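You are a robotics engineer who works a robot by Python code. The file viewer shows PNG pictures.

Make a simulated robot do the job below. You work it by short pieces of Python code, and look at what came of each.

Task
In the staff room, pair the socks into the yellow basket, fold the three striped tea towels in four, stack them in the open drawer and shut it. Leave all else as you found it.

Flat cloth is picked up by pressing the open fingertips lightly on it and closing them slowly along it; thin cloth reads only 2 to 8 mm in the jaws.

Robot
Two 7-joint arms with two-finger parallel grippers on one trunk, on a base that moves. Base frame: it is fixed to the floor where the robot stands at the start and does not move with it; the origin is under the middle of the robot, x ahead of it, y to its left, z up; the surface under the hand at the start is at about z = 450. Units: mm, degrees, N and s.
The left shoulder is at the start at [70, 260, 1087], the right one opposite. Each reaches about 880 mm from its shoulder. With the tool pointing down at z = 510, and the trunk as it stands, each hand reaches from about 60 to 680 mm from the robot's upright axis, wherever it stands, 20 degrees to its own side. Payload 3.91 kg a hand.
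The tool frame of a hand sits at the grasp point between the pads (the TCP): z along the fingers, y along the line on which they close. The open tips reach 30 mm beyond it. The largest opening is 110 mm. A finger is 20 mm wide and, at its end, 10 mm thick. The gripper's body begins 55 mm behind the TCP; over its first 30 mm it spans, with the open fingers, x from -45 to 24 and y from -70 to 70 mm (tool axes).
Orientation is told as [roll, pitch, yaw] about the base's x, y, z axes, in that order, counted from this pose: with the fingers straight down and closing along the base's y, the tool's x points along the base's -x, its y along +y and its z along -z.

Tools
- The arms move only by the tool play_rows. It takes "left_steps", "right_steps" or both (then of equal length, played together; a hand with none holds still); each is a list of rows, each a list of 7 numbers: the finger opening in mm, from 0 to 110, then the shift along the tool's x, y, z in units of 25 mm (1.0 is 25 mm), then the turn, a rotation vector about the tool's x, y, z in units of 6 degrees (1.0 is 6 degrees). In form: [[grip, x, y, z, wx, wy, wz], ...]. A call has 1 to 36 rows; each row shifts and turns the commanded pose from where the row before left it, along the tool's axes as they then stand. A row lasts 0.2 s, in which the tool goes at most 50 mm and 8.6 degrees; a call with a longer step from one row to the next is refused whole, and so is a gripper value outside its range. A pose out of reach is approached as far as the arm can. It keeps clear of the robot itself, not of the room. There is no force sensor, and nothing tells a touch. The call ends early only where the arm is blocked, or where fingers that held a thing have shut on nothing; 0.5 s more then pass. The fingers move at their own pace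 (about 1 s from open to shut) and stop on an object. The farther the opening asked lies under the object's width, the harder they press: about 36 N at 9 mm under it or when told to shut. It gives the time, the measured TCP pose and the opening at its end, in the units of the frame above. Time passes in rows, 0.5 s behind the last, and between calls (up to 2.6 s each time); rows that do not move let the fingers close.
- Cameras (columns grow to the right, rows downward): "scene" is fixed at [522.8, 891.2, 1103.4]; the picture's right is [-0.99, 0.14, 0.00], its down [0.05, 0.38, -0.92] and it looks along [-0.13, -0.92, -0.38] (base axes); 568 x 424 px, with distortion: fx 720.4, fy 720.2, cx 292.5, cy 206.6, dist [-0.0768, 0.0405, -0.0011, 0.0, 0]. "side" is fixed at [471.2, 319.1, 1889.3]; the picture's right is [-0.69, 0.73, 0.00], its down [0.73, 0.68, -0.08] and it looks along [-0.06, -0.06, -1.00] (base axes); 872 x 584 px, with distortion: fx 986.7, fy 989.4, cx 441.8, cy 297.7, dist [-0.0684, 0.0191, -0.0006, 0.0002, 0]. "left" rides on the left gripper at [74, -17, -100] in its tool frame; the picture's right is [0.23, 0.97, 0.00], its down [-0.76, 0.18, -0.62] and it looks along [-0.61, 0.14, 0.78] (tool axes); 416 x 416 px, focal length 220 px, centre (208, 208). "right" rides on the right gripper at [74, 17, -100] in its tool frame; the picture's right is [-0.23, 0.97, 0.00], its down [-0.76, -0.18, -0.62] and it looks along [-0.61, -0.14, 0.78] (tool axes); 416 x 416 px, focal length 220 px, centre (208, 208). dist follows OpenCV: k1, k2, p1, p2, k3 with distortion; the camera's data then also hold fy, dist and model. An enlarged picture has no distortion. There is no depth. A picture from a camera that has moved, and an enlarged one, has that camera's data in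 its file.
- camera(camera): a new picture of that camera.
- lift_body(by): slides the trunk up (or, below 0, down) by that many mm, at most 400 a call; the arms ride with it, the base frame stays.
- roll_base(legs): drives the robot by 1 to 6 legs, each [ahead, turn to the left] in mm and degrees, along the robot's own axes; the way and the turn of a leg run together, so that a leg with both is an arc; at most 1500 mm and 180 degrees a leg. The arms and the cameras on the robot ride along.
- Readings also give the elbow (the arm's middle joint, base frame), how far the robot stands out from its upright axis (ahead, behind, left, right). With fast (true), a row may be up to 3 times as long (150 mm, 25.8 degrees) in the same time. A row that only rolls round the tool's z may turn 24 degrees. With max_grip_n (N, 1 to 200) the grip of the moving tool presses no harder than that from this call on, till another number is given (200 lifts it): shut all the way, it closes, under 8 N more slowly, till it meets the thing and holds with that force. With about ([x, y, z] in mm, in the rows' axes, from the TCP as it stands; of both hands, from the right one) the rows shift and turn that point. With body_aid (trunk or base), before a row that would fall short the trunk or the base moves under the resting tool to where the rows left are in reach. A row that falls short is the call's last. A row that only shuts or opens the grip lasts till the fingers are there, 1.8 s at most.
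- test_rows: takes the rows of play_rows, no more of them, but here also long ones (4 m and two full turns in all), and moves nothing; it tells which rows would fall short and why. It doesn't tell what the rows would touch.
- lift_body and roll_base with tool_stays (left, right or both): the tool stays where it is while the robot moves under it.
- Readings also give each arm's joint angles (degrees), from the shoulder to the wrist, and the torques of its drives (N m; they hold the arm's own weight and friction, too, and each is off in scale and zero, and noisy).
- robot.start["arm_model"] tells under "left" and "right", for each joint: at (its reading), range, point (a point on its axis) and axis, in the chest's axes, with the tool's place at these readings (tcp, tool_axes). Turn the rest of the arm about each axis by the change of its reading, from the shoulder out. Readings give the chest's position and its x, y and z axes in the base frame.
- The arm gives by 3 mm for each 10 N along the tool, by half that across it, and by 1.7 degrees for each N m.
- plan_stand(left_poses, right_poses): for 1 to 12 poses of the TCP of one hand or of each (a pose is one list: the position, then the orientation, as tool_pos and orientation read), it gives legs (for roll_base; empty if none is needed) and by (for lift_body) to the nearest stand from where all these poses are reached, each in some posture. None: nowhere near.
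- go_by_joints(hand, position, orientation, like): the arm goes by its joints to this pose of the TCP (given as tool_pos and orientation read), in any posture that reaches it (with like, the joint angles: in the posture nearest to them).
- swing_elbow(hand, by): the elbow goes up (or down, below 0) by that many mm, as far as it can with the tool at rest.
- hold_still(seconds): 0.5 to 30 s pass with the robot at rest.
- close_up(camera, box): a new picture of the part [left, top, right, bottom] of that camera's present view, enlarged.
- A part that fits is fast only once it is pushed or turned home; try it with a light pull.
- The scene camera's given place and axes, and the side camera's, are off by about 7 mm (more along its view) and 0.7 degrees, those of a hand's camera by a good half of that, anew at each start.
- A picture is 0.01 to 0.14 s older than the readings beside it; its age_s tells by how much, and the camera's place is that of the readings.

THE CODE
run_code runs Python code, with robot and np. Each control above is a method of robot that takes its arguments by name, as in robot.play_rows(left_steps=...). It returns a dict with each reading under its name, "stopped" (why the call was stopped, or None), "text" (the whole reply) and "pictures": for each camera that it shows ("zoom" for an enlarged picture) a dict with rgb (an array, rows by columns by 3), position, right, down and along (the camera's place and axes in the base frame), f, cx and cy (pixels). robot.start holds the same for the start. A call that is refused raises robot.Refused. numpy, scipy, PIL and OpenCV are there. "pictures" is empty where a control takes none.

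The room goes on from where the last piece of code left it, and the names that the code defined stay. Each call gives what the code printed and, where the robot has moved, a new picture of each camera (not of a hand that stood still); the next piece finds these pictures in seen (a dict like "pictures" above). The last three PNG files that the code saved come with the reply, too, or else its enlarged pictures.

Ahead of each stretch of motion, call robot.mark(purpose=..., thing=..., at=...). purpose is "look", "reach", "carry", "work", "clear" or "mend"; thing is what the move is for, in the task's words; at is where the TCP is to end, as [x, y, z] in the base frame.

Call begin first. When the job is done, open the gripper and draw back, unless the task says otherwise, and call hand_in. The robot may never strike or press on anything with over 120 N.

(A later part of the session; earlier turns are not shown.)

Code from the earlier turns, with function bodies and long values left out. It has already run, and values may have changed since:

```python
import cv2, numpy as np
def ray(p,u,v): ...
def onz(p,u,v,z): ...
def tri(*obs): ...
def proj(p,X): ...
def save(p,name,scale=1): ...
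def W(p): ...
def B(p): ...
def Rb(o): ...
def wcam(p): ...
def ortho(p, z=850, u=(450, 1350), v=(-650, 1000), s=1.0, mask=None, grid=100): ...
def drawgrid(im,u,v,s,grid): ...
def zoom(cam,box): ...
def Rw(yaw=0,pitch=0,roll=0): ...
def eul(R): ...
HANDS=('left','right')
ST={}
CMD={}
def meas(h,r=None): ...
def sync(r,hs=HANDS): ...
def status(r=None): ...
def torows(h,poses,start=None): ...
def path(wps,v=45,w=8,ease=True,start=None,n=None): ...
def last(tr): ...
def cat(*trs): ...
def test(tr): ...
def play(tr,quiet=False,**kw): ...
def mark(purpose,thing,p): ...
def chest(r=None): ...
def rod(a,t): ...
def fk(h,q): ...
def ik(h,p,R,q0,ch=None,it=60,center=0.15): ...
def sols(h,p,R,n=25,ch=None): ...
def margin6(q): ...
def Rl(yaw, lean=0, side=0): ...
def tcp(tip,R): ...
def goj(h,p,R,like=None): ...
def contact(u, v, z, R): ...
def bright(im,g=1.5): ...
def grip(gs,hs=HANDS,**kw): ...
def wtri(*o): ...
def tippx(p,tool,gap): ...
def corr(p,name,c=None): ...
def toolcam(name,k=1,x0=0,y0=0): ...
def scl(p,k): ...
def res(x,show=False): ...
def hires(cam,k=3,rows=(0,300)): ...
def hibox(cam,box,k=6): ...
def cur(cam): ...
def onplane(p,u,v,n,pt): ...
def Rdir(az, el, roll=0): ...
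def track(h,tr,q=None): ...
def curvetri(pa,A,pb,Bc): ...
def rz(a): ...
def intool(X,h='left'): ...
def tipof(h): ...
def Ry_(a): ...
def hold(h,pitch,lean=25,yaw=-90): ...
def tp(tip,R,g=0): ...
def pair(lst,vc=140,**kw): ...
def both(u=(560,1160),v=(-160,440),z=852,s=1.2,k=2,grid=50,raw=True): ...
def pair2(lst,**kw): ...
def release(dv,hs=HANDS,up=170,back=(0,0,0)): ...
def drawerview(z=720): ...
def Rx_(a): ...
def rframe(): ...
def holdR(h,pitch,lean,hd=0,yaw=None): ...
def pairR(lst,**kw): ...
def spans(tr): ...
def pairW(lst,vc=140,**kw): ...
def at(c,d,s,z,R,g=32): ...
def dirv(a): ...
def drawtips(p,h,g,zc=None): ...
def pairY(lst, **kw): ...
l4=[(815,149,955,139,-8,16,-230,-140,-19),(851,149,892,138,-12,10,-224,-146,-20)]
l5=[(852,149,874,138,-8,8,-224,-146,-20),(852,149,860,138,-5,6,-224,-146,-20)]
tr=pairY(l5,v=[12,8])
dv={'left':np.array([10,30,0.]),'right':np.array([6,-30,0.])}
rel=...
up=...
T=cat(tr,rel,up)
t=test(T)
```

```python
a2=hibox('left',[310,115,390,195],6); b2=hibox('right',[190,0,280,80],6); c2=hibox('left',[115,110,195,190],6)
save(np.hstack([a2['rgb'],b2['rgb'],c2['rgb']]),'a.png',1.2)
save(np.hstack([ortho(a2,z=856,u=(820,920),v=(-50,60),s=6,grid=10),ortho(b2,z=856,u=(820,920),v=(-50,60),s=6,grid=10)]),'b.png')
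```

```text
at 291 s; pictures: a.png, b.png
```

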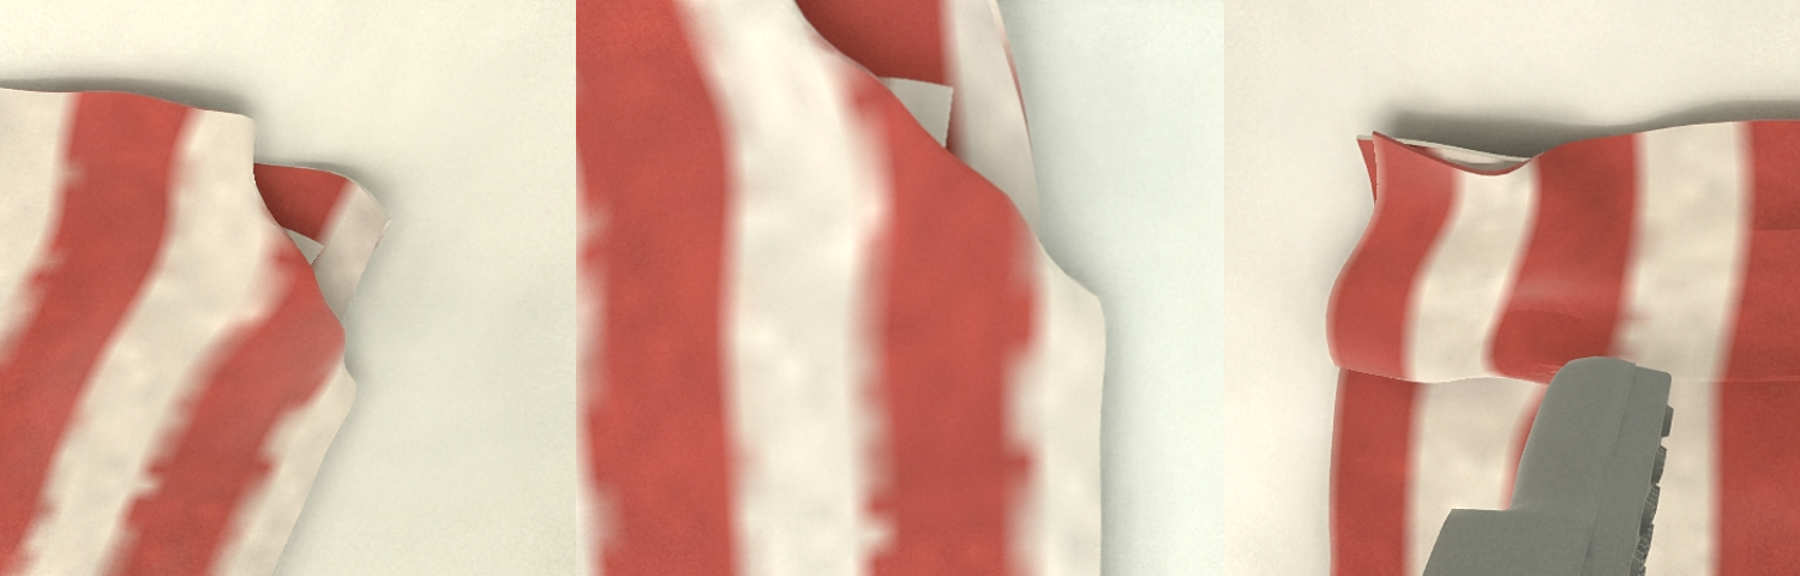

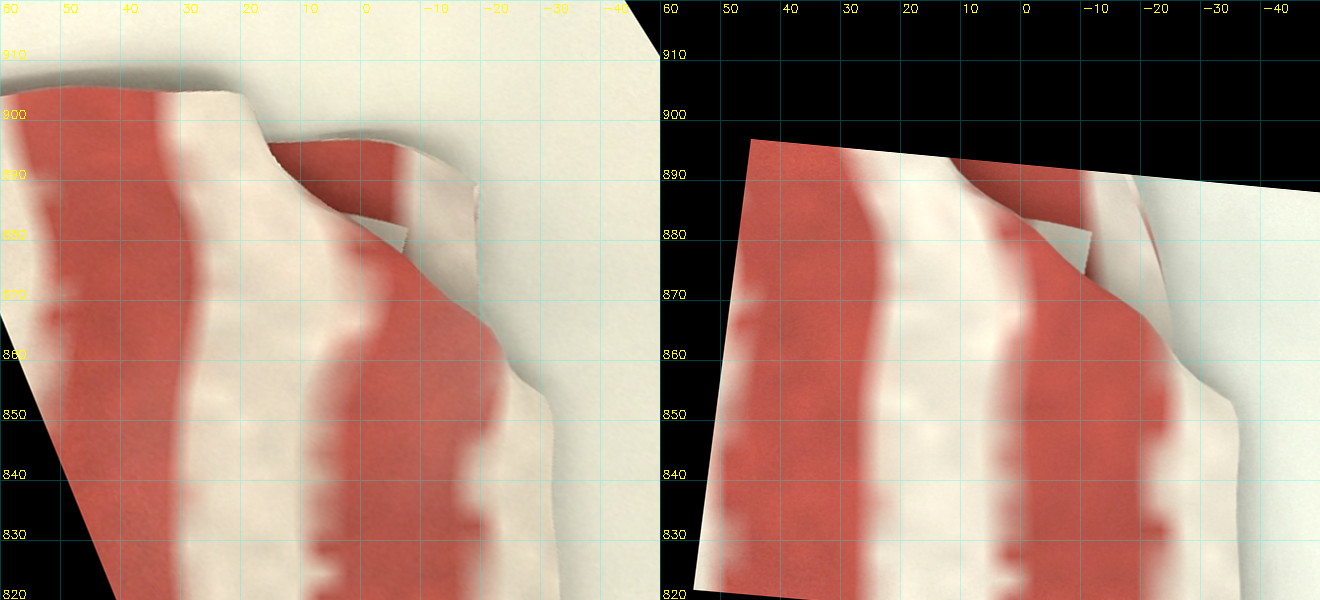

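```python
Uc,Vc=762,146
d2=dirv(2)[:2]; pF=np.array([Uc,Vc])+95*d2; pN=np.array([Uc,Vc])-95*d2
RF=Rl(-178,0); RN=Rl(-178,-9)
tr=path({'left':[(contact(pF[0]+3,pF[1]+12,915,RF),RF,40),(contact(*pF,868,RF),RF,40)],
         'right':[(contact(pN[0]+6,pN[1]-14,915,RN),RN,40),(contact(*pN,868,RN),RN,40)]},v=[42,25])
dn={'left':[(contact(*pF,z,RF),RF,g) for z,g in ((858,40),(852,40),(849.3,40),(849.3,40),(849.3,28),(849.3,16),(849.3,0),(849.3,0))],
    'right':[(contact(*pN,z,RN),RN,g) for z,g in ((858,40),(852,40),(849.0,40),(849.0,40),(849,28),(849,16),(849,0),(849,0))]}
T=cat(tr,dn); t=test(T)
if 'every row' in t['text']:
    mark('reach','red striped tea towel',dn['left'][-1][0]); play(T)
    a=hires('left',2); b=hires('right',2); save(np.hstack([a['rgb'],b['rgb']]),'a.png')
```

```text
TEST n=16: every row is in reach
left pos [857.2 148.6 882.4] ypr [-177.8    0.3    0. ] gap 7.3 err [ 0.3 -0.7  3.1] q [73.8, -4.2, -118.0, 71.7, -59.7, -7.6, -9.7]
right pos [661.8 143.8 882.8] ypr [-178.1    8.9    0.1] gap 2.1 err [-0.5  1.2  2.6] q [69.0, -14.2, -126.9, 105.7, -69.9, -35.5, 31.0]
t 299.9 stopped None
at 300 s; pictures: scene, right, left, side, a.png
```

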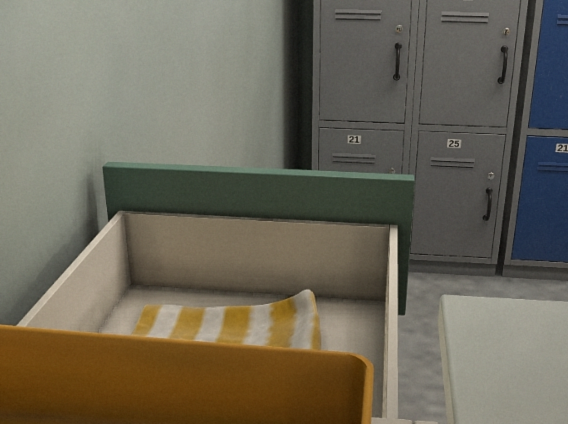

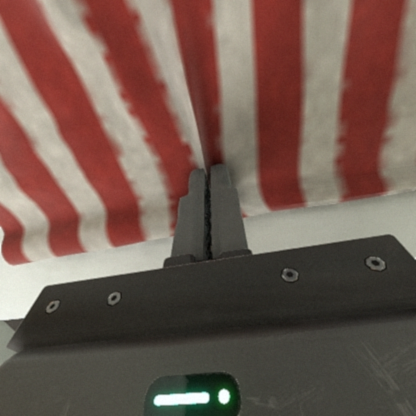

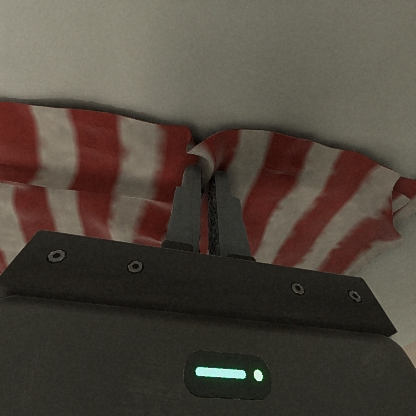

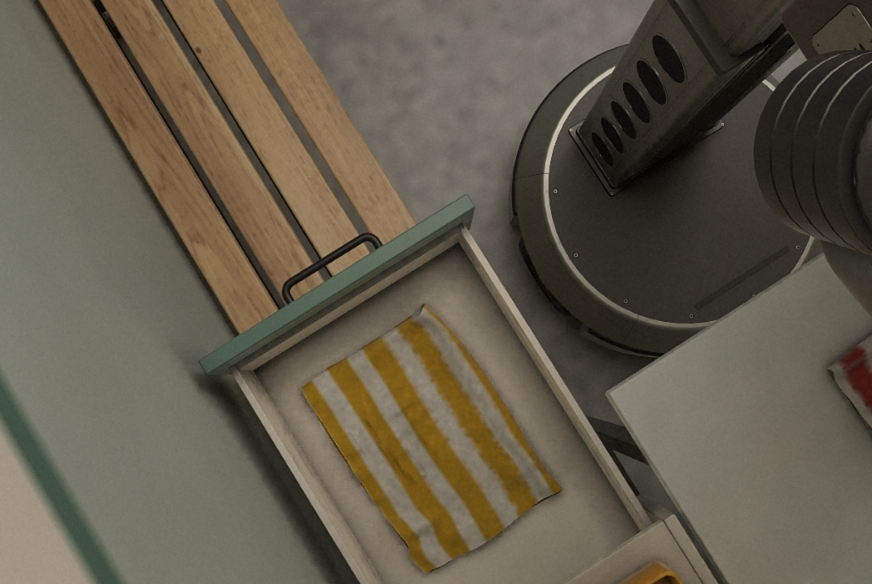

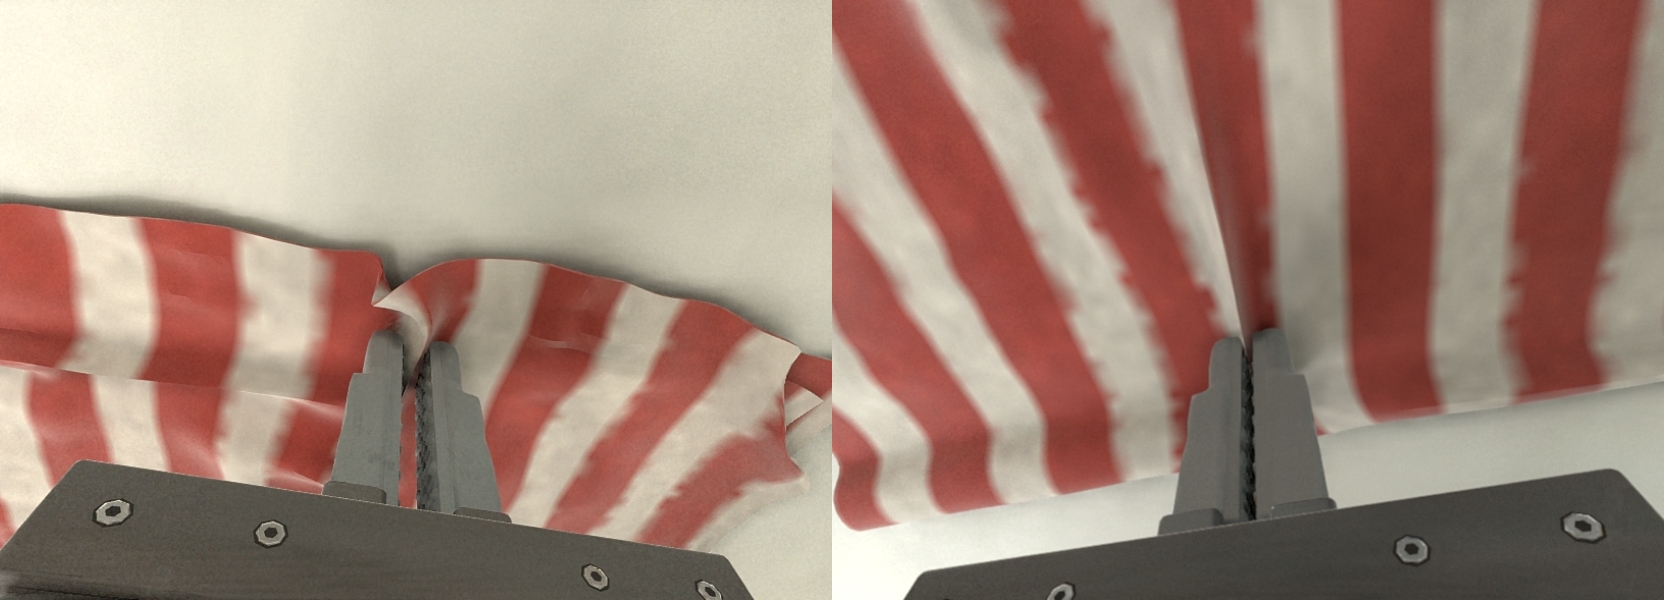

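```python
tr=pair2([([Uc,Vc,900],2,95,0,9,0),([Uc,Vc,1000],4,95,3,9,0),([Uc+10,Vc,1075],20,95,8,10,0)],v=[18,30,30],w=6); t=test(tr)
if 'every row' in t['text']:
    mark('work','red striped tea towel',tr['left'][-1][0]); play(tr)
    a=hires('left',2); b=hires('right',2); save(np.hstack([a['rgb'],b['rgb']]),'a.png')
```

```text
TEST n=10: every row is in reach
left pos [ 865.7  179.6 1104.9] ypr [-160.1   -7.9   -0.1] gap 7.0 err [ 0.5 -0.3  0.2] q [98.8, 6.3, -108.2, 94.0, -69.9, 15.1, 18.0]
right pos [ 678.1  111.2 1104.9] ypr [-160.1   10.1   -0.3] gap 2.1 err [ 0.2 -0.5  0.4] q [106.2, -11.5, -110.4, 139.6, -68.5, -14.9, 37.5]
t 302.4 stopped None
at 303 s; pictures: scene, right, left, side, a.png
```

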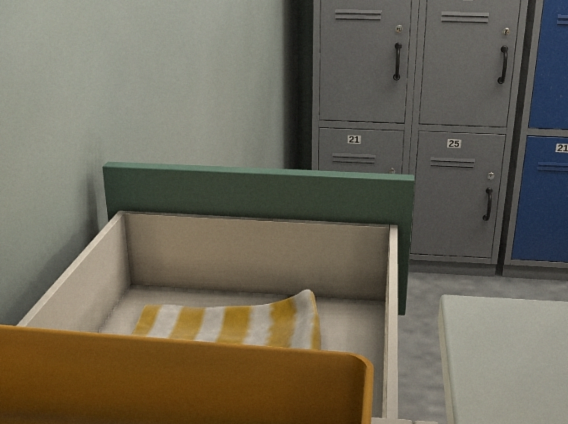

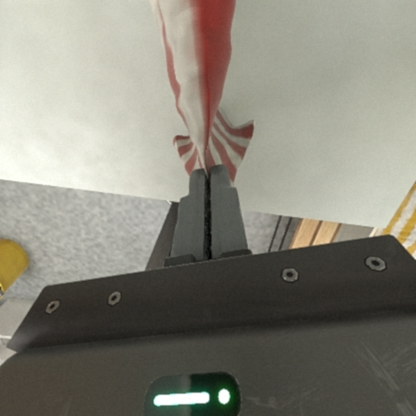

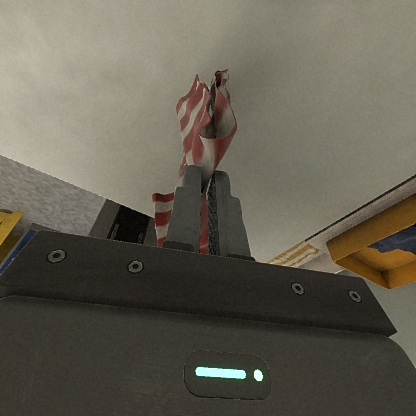

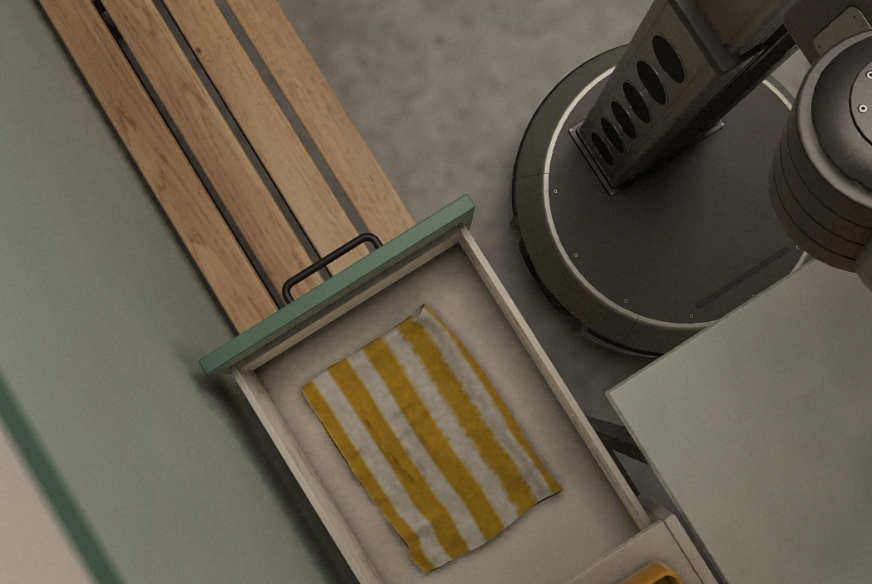

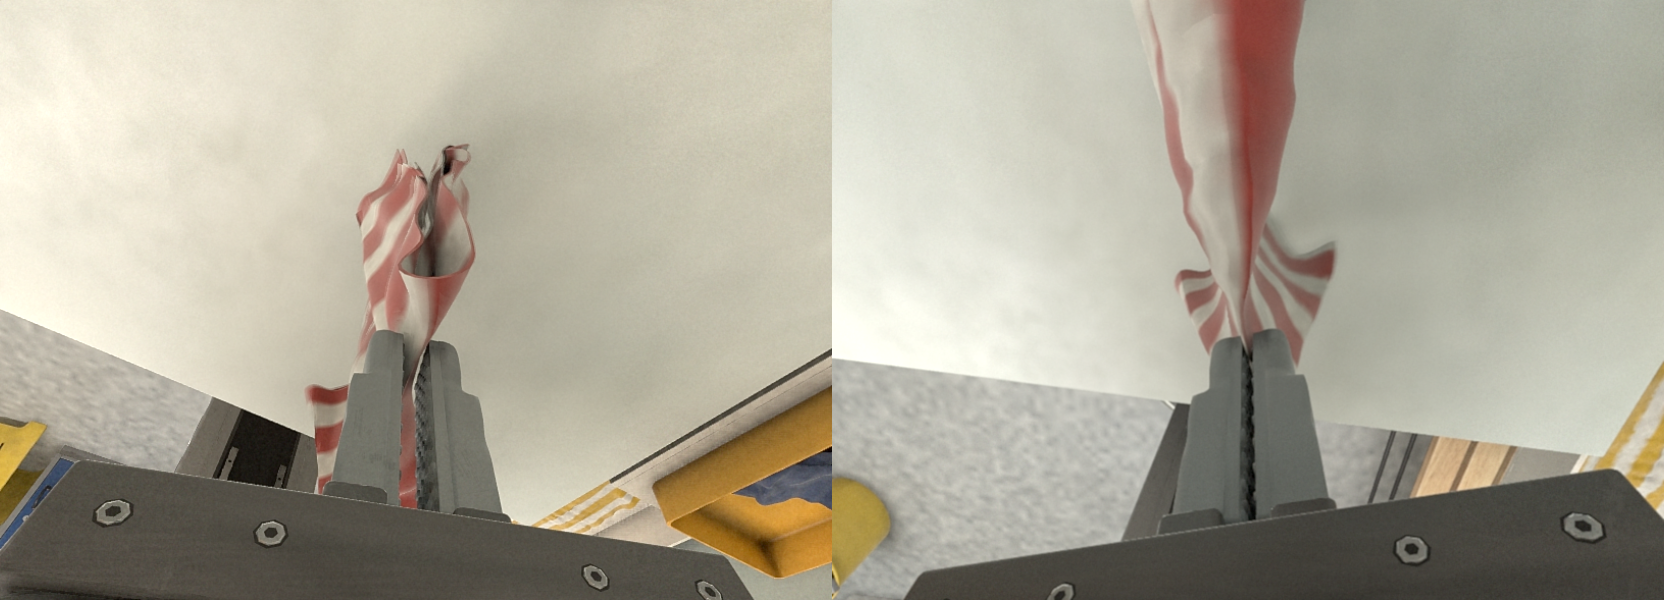

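```python
tr=pair2([([825,155,1095],50,95,10,10,-4),([835,165,1100],83,95,8,10,-10)],v=30,w=7); t=test(tr)
if 'every row' in t['text']:
    mark('carry','red striped tea towel',[477+95,-420,1070]); play(tr,quiet=True)
    r=robot.roll_base(legs=[[0,-83]]); ST['r']=r; sync(r); status(); print(rframe())
    Ud=480
    tr=pair2([([Ud,-420,1040],0,95,4,9,-16),([Ud,-512,948],0,95,2,8,-22)],v=[30,30],w=6); t=test(tr); print(spans(tr))
    if 'every row' in t['text']:
        play(tr); 
        sc=cur('scene'); sd=cur('side'); save(sc['rgb'],'a.png',2)
```

```text
TEST n=11: every row is in reach
left pos [ 566.8 -298.  1129.5] ypr [179.3  -7.9  10.2] gap 5.9 err [0. 0. 0.] q [99.3, 25.6, -102.6, 123.2, -70.3, -7.7, 89.1]
right pos [ 367.7 -301.1 1129.2] ypr [-178.     9.9   10. ] gap 2.1 err [0. 0. 0.] q [105.2, 14.1, -110.2, 125.0, -63.4, -10.2, -65.2]
t 311.2 stopped None
(array([383.5, 139.8,   0. ]), np.float64(-82.63304234980163))
TEST n=10: every row is in reach
[190, 190, 190, 190, 190, 190, 190, 190, 190, 190]
left pos [ 576.1 -501.1  976.4] ypr [179.1  -1.9  22. ] gap 4.2 err [ 0.1 -0.3  0.6] q [82.6, 11.0, -113.2, 68.5, -49.0, -14.0, 49.9]
right pos [ 380.2 -500.8  975.5] ypr [-176.9    7.6   22.3] gap 2.1 err [-0.6  0.  -0. ] q [86.5, 8.2, -122.2, 76.2, -44.2, -15.5, -105.4]
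t 314.5 stopped None
at 315 s; pictures: scene, right, left, side, a.png
```

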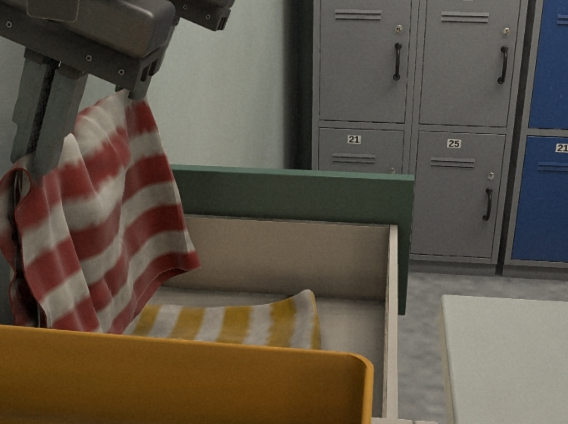

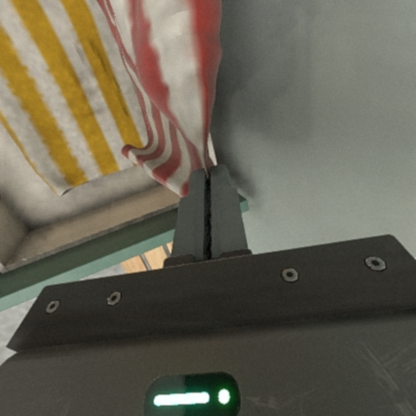

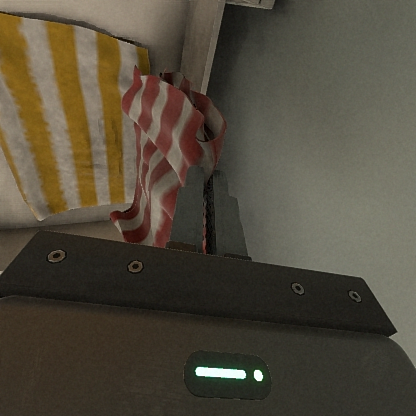

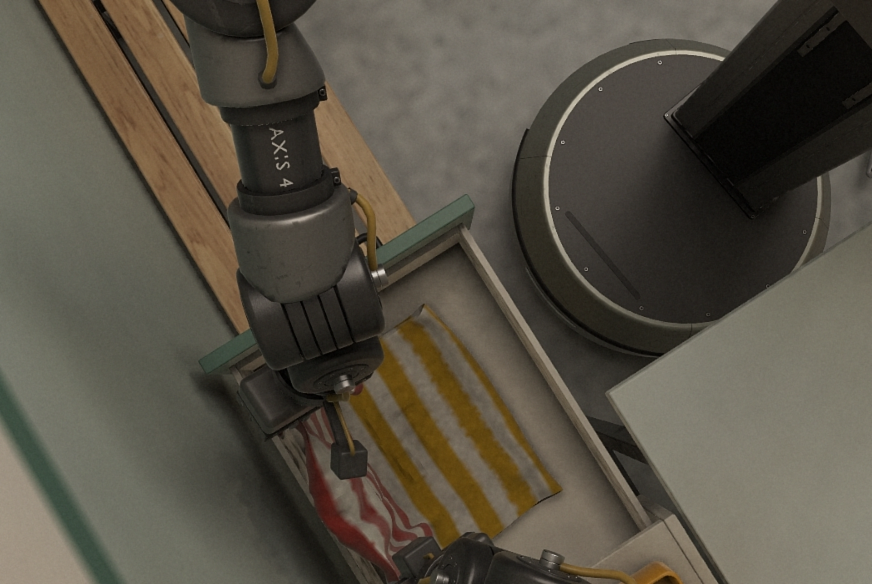

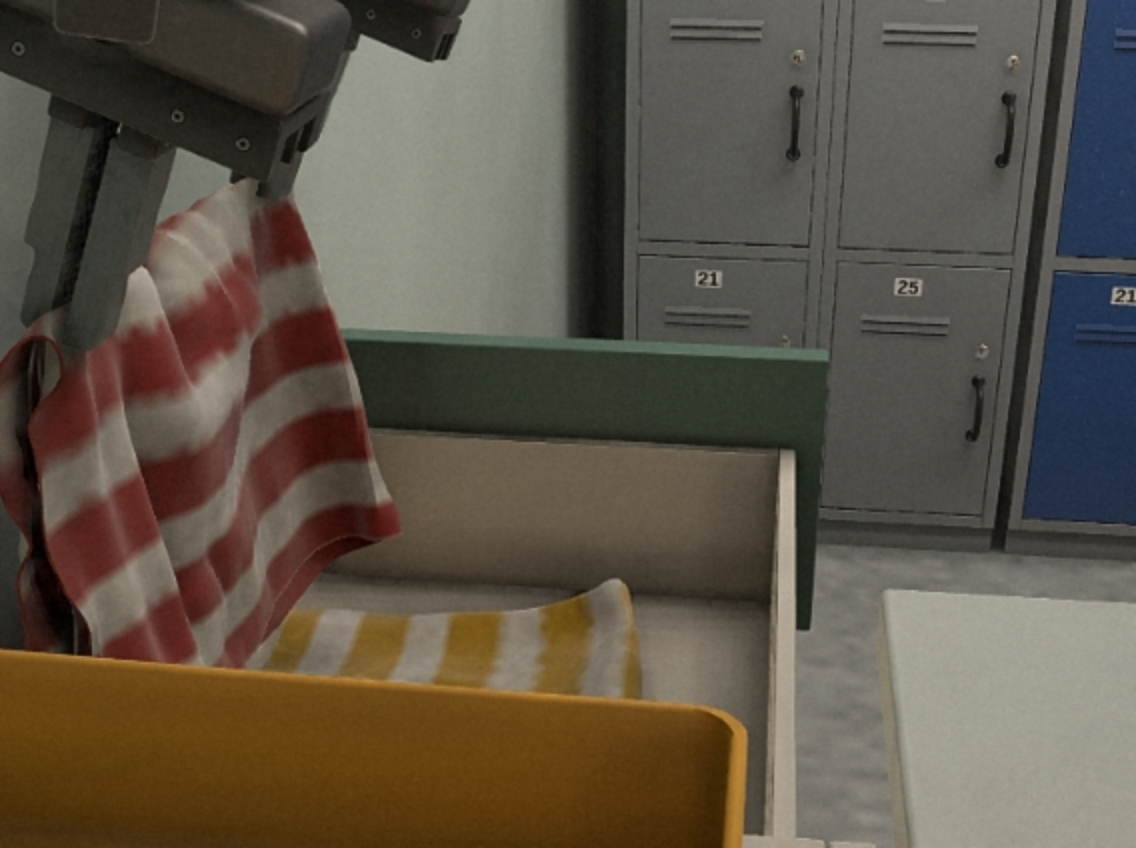

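```python
pl=cur('left'); pr=cur('right'); sc=cur('scene')
print(wtri((pr,122,152),(pl,110,213),(sc,200,267)))
a=hires('left',2); b=hires('right',2); save(np.hstack([a['rgb'],b['rgb']]),'a.png')
r=robot.camera(camera='left'); print(r['left_gripper_mm'] if 'left_gripper_mm' in r else [k for k in r if 'left' in k])
```

```text
(array([ 390.5, -455. ,  782.9]), [1.2, 4.1, 3.8])
[]
at 316 s; pictures: a.png
```

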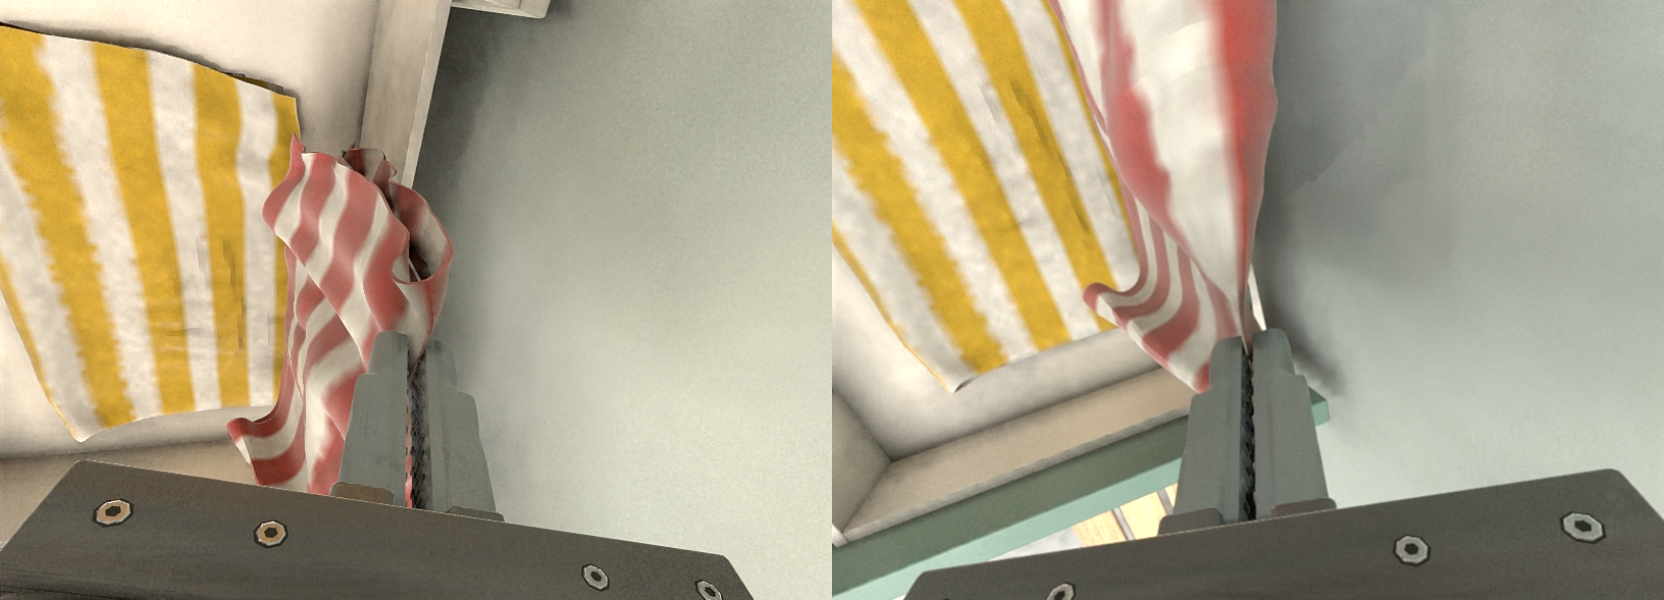

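```python
tr=pair2([([Ud,-528,915],0,95,2,8,-30),([Ud,-522,892],0,95,2,8,-30),([Ud,-480,880],0,95,1,8,-28),([Ud,-440,858],0,95,0,8,-24),([Ud,-400,818],0,95,0,8,-18),([Ud,-368,775],0,95,0,8,-12),([Ud,-354,752],0,95,0,8,-8)],v=[20,18,20,20,20,18,12],w=6); t=test(tr)
if 'every row' in t['text']:
    mark('carry','red striped tea towel',tr['left'][-1][0]); play(tr)
    a=hires('left',2); b=hires('right',2); save(np.hstack([a['rgb'],b['rgb']]),'a.png')
```

```text
TEST n=17: every row is in reach
left pos [ 574.5 -350.3  782.3] ypr [180.   -0.2   7.9] gap 4.2 err [-0.5 -0.5  0.6] q [62.7, 9.2, -118.6, 64.2, -44.0, -17.2, 49.3]
right pos [ 380.7 -349.5  781.2] ypr [-178.9    7.9    7.9] gap 2.1 err [-0.1  0.3 -0.2] q [63.2, 5.0, -123.3, 68.1, -37.7, -17.8, -109.6]
t 320.1 stopped None
at 320 s; pictures: scene, right, left, side, a.png
```

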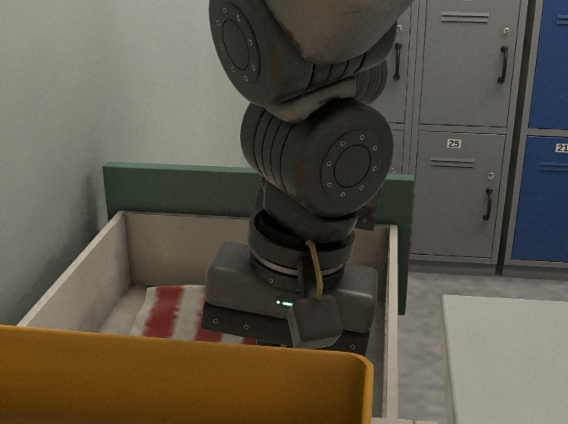

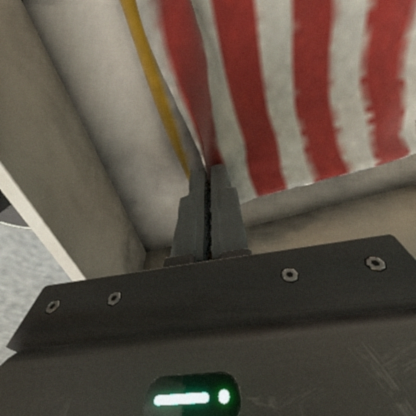

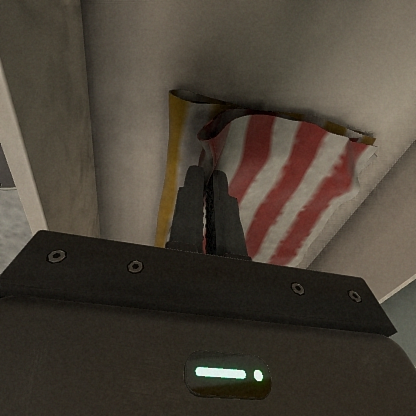

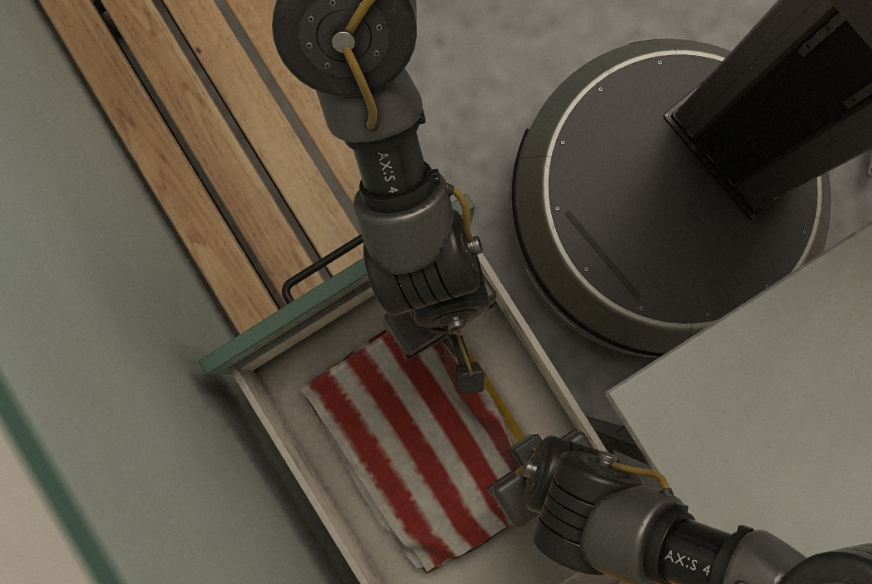

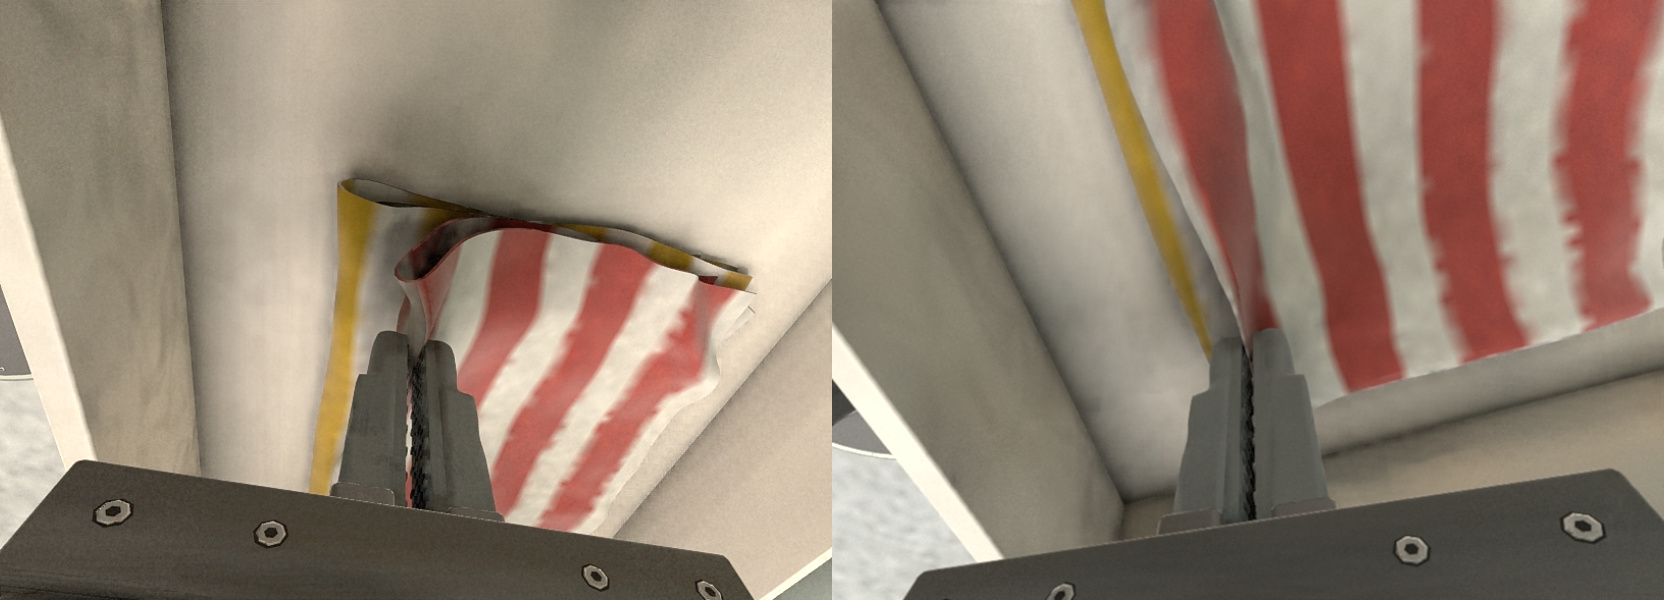

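```python
mark('clear','red striped tea towel',CMD['left'][0]+[0,40,255])
play({h:[(CMD[h][0]+[0,5*f,-3*f],CMD[h][1],0) for f in (1,2)] for h in HANDS},quiet=True)
play(release([0,20,0],up=260,back=[0,10,0]))
drawerview()
```

```text
left pos [ 574.2 -310.5 1036.5] ypr [-180.    -0.2    8.1] gap 40.6 err [-0.8 -0.7  0.8] q [91.6, 18.8, -111.7, 111.9, -68.7, -14.4, 84.1]
right pos [ 380.  -309.6 1035.5] ypr [-178.9    8.     8. ] gap 39.5 err [-0.8  0.3  0.1] q [90.0, 11.9, -110.1, 113.3, -65.9, -17.7, -74.2]
t 324.2 stopped None
at 324 s; pictures: scene, right, left, side, b.png, a.png
```

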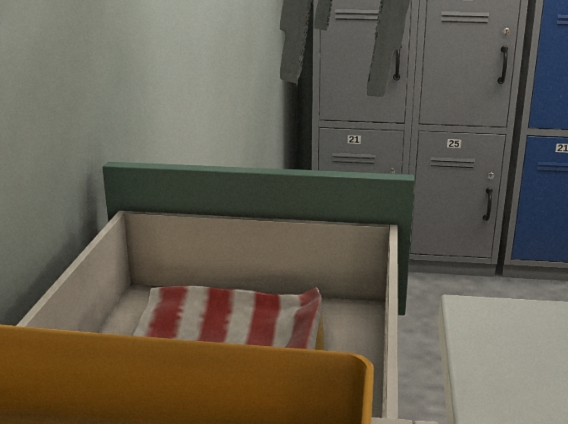

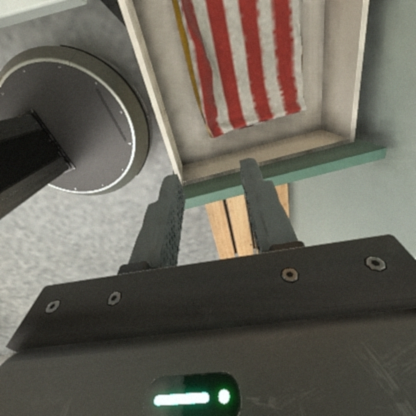

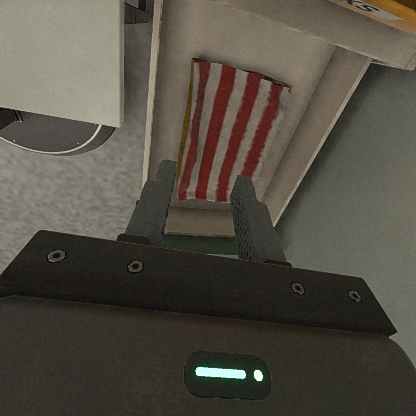

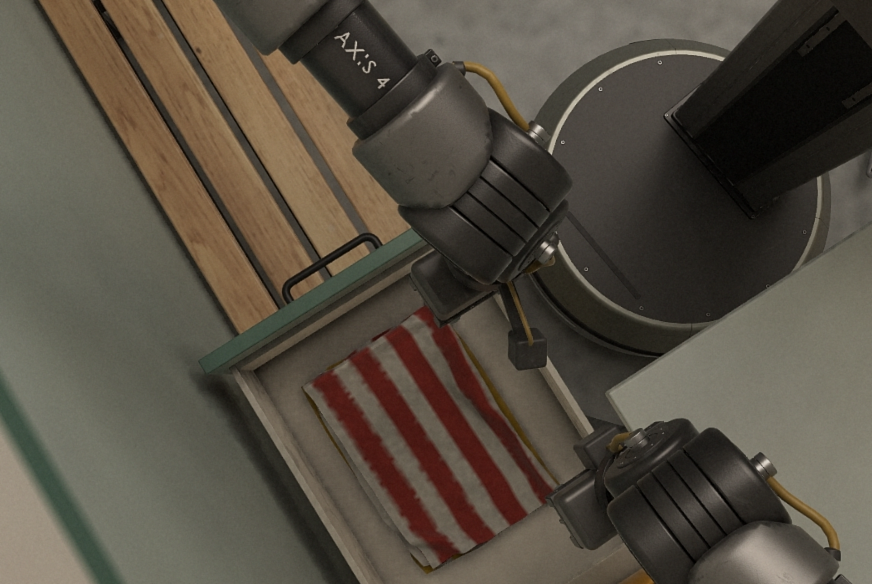

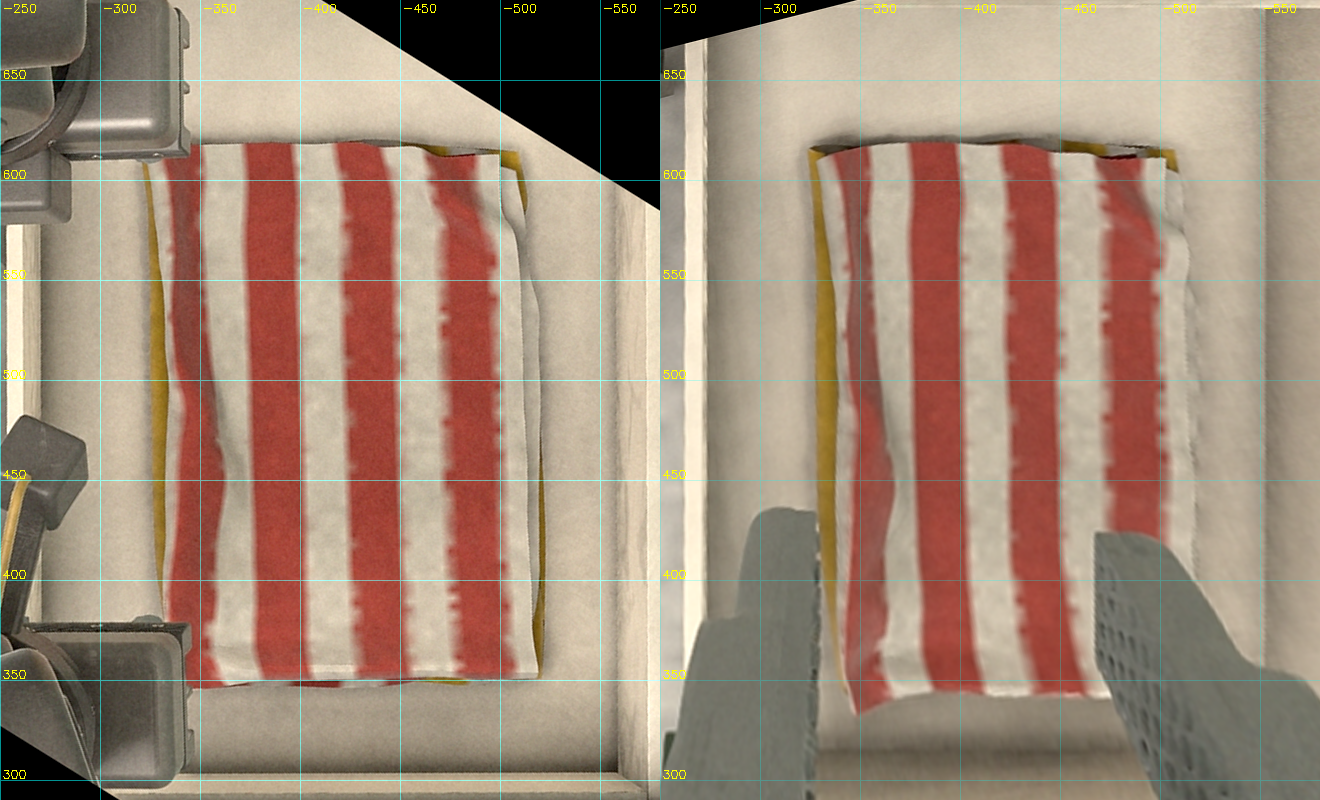

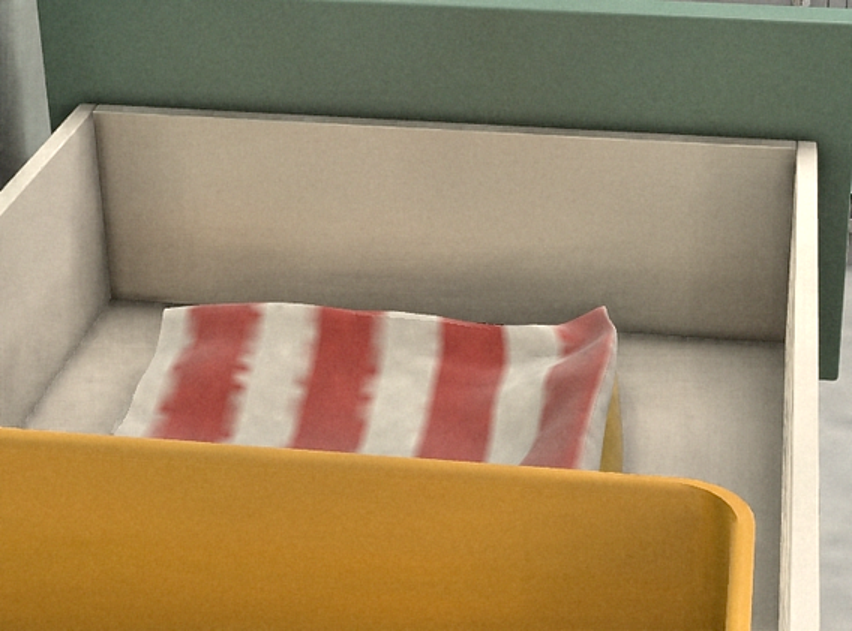

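```python
c,hd=rframe()
mark('reach','green striped tea towel',[930,470,1080])
r=robot.roll_base(legs=[[0,float(-hd)]]); ST['r']=r; sync(r); status(); print(rframe())
RLk=Rl(-170,-38); RRk=Rl(-135,-45)
tr=path({'left':[([925,500,1085],RLk,40)],'right':[([880,235,1090],RRk,40)]},v=45,w=8.3); t=test(tr)
```

```text
left pos [ 853.8  273.6 1036.5] ypr [-97.1  -0.2   8.1] gap 40.6 err [0. 0. 0.] q [91.5, 18.8, -111.6, 111.8, -68.7, -14.4, 84.0]
right pos [ 828.9   81.3 1035.1] ypr [-96.    7.9   8. ] gap 39.5 err [0. 0. 0.] q [89.9, 11.8, -110.1, 113.2, -65.9, -17.7, -74.2]
t 328.4 stopped None
(array([383.2, 139.4,   0. ]), np.float64(0.2941705603714224))
TEST n=11: every row is in reach
at 328 s; pictures: scene, right, left, side
```

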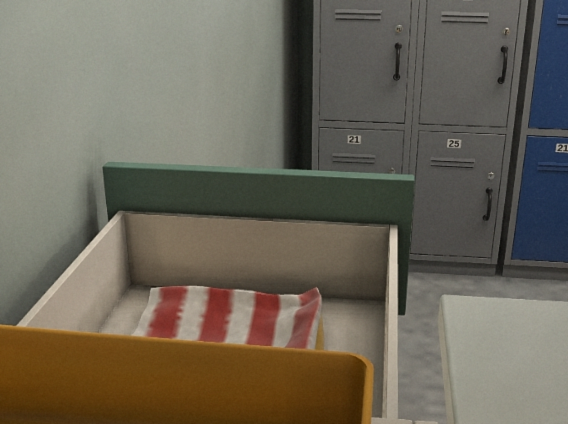

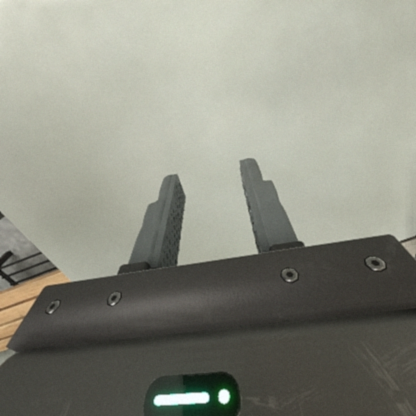

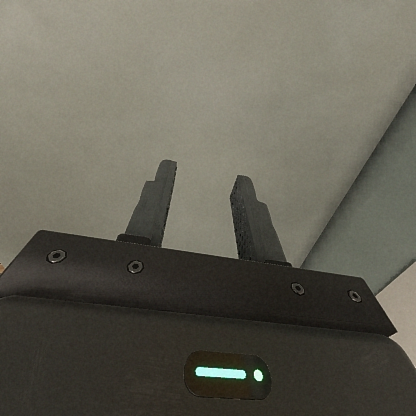

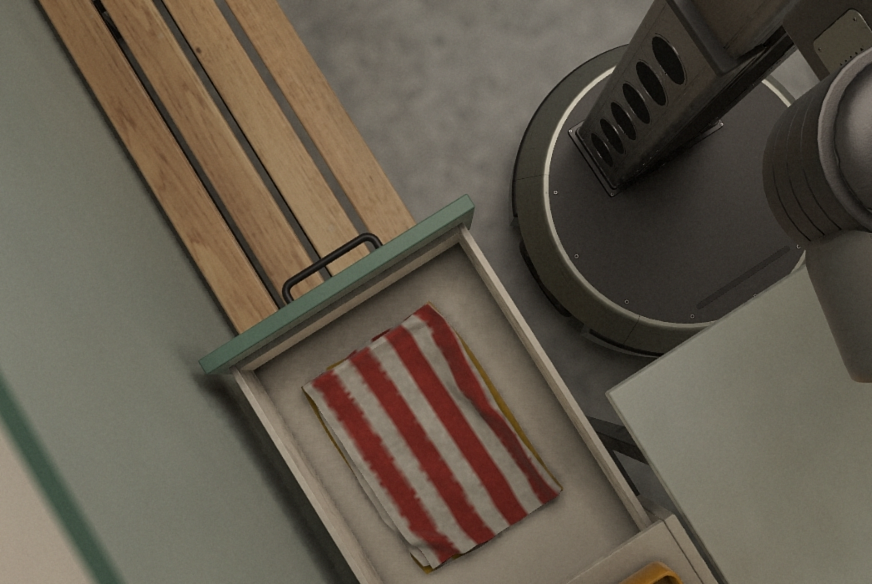

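```python
play(tr)
gA=hires('left',4,rows=(0,240)); gB=hires('right',4,rows=(0,240))
save(gA['rgb'],'a.png'); save(gB['rgb'],'c.png')
save(np.hstack([ortho(x,z=860,u=(880,1170),v=(380,730),s=2.5,grid=50) for x in (gA,gB)]),'b.png')
```

```text
left pos [ 924.1  501.  1084.9] ypr [-169.9   37.8   -0.1] gap 40.6 err [-0.9  1.  -0.1] q [100.3, 51.3, -124.4, 120.1, -51.3, -43.4, -20.5]
right pos [ 879.7  235.6 1090.1] ypr [-135.    44.8   -0.2] gap 39.5 err [-0.3  0.6  0.1] q [81.1, 6.4, -99.5, 107.6, -48.5, -45.8, -51.1]
t 331.7 stopped None
at 332 s; pictures: scene, right, left, side, a.png, c.png, b.png
```

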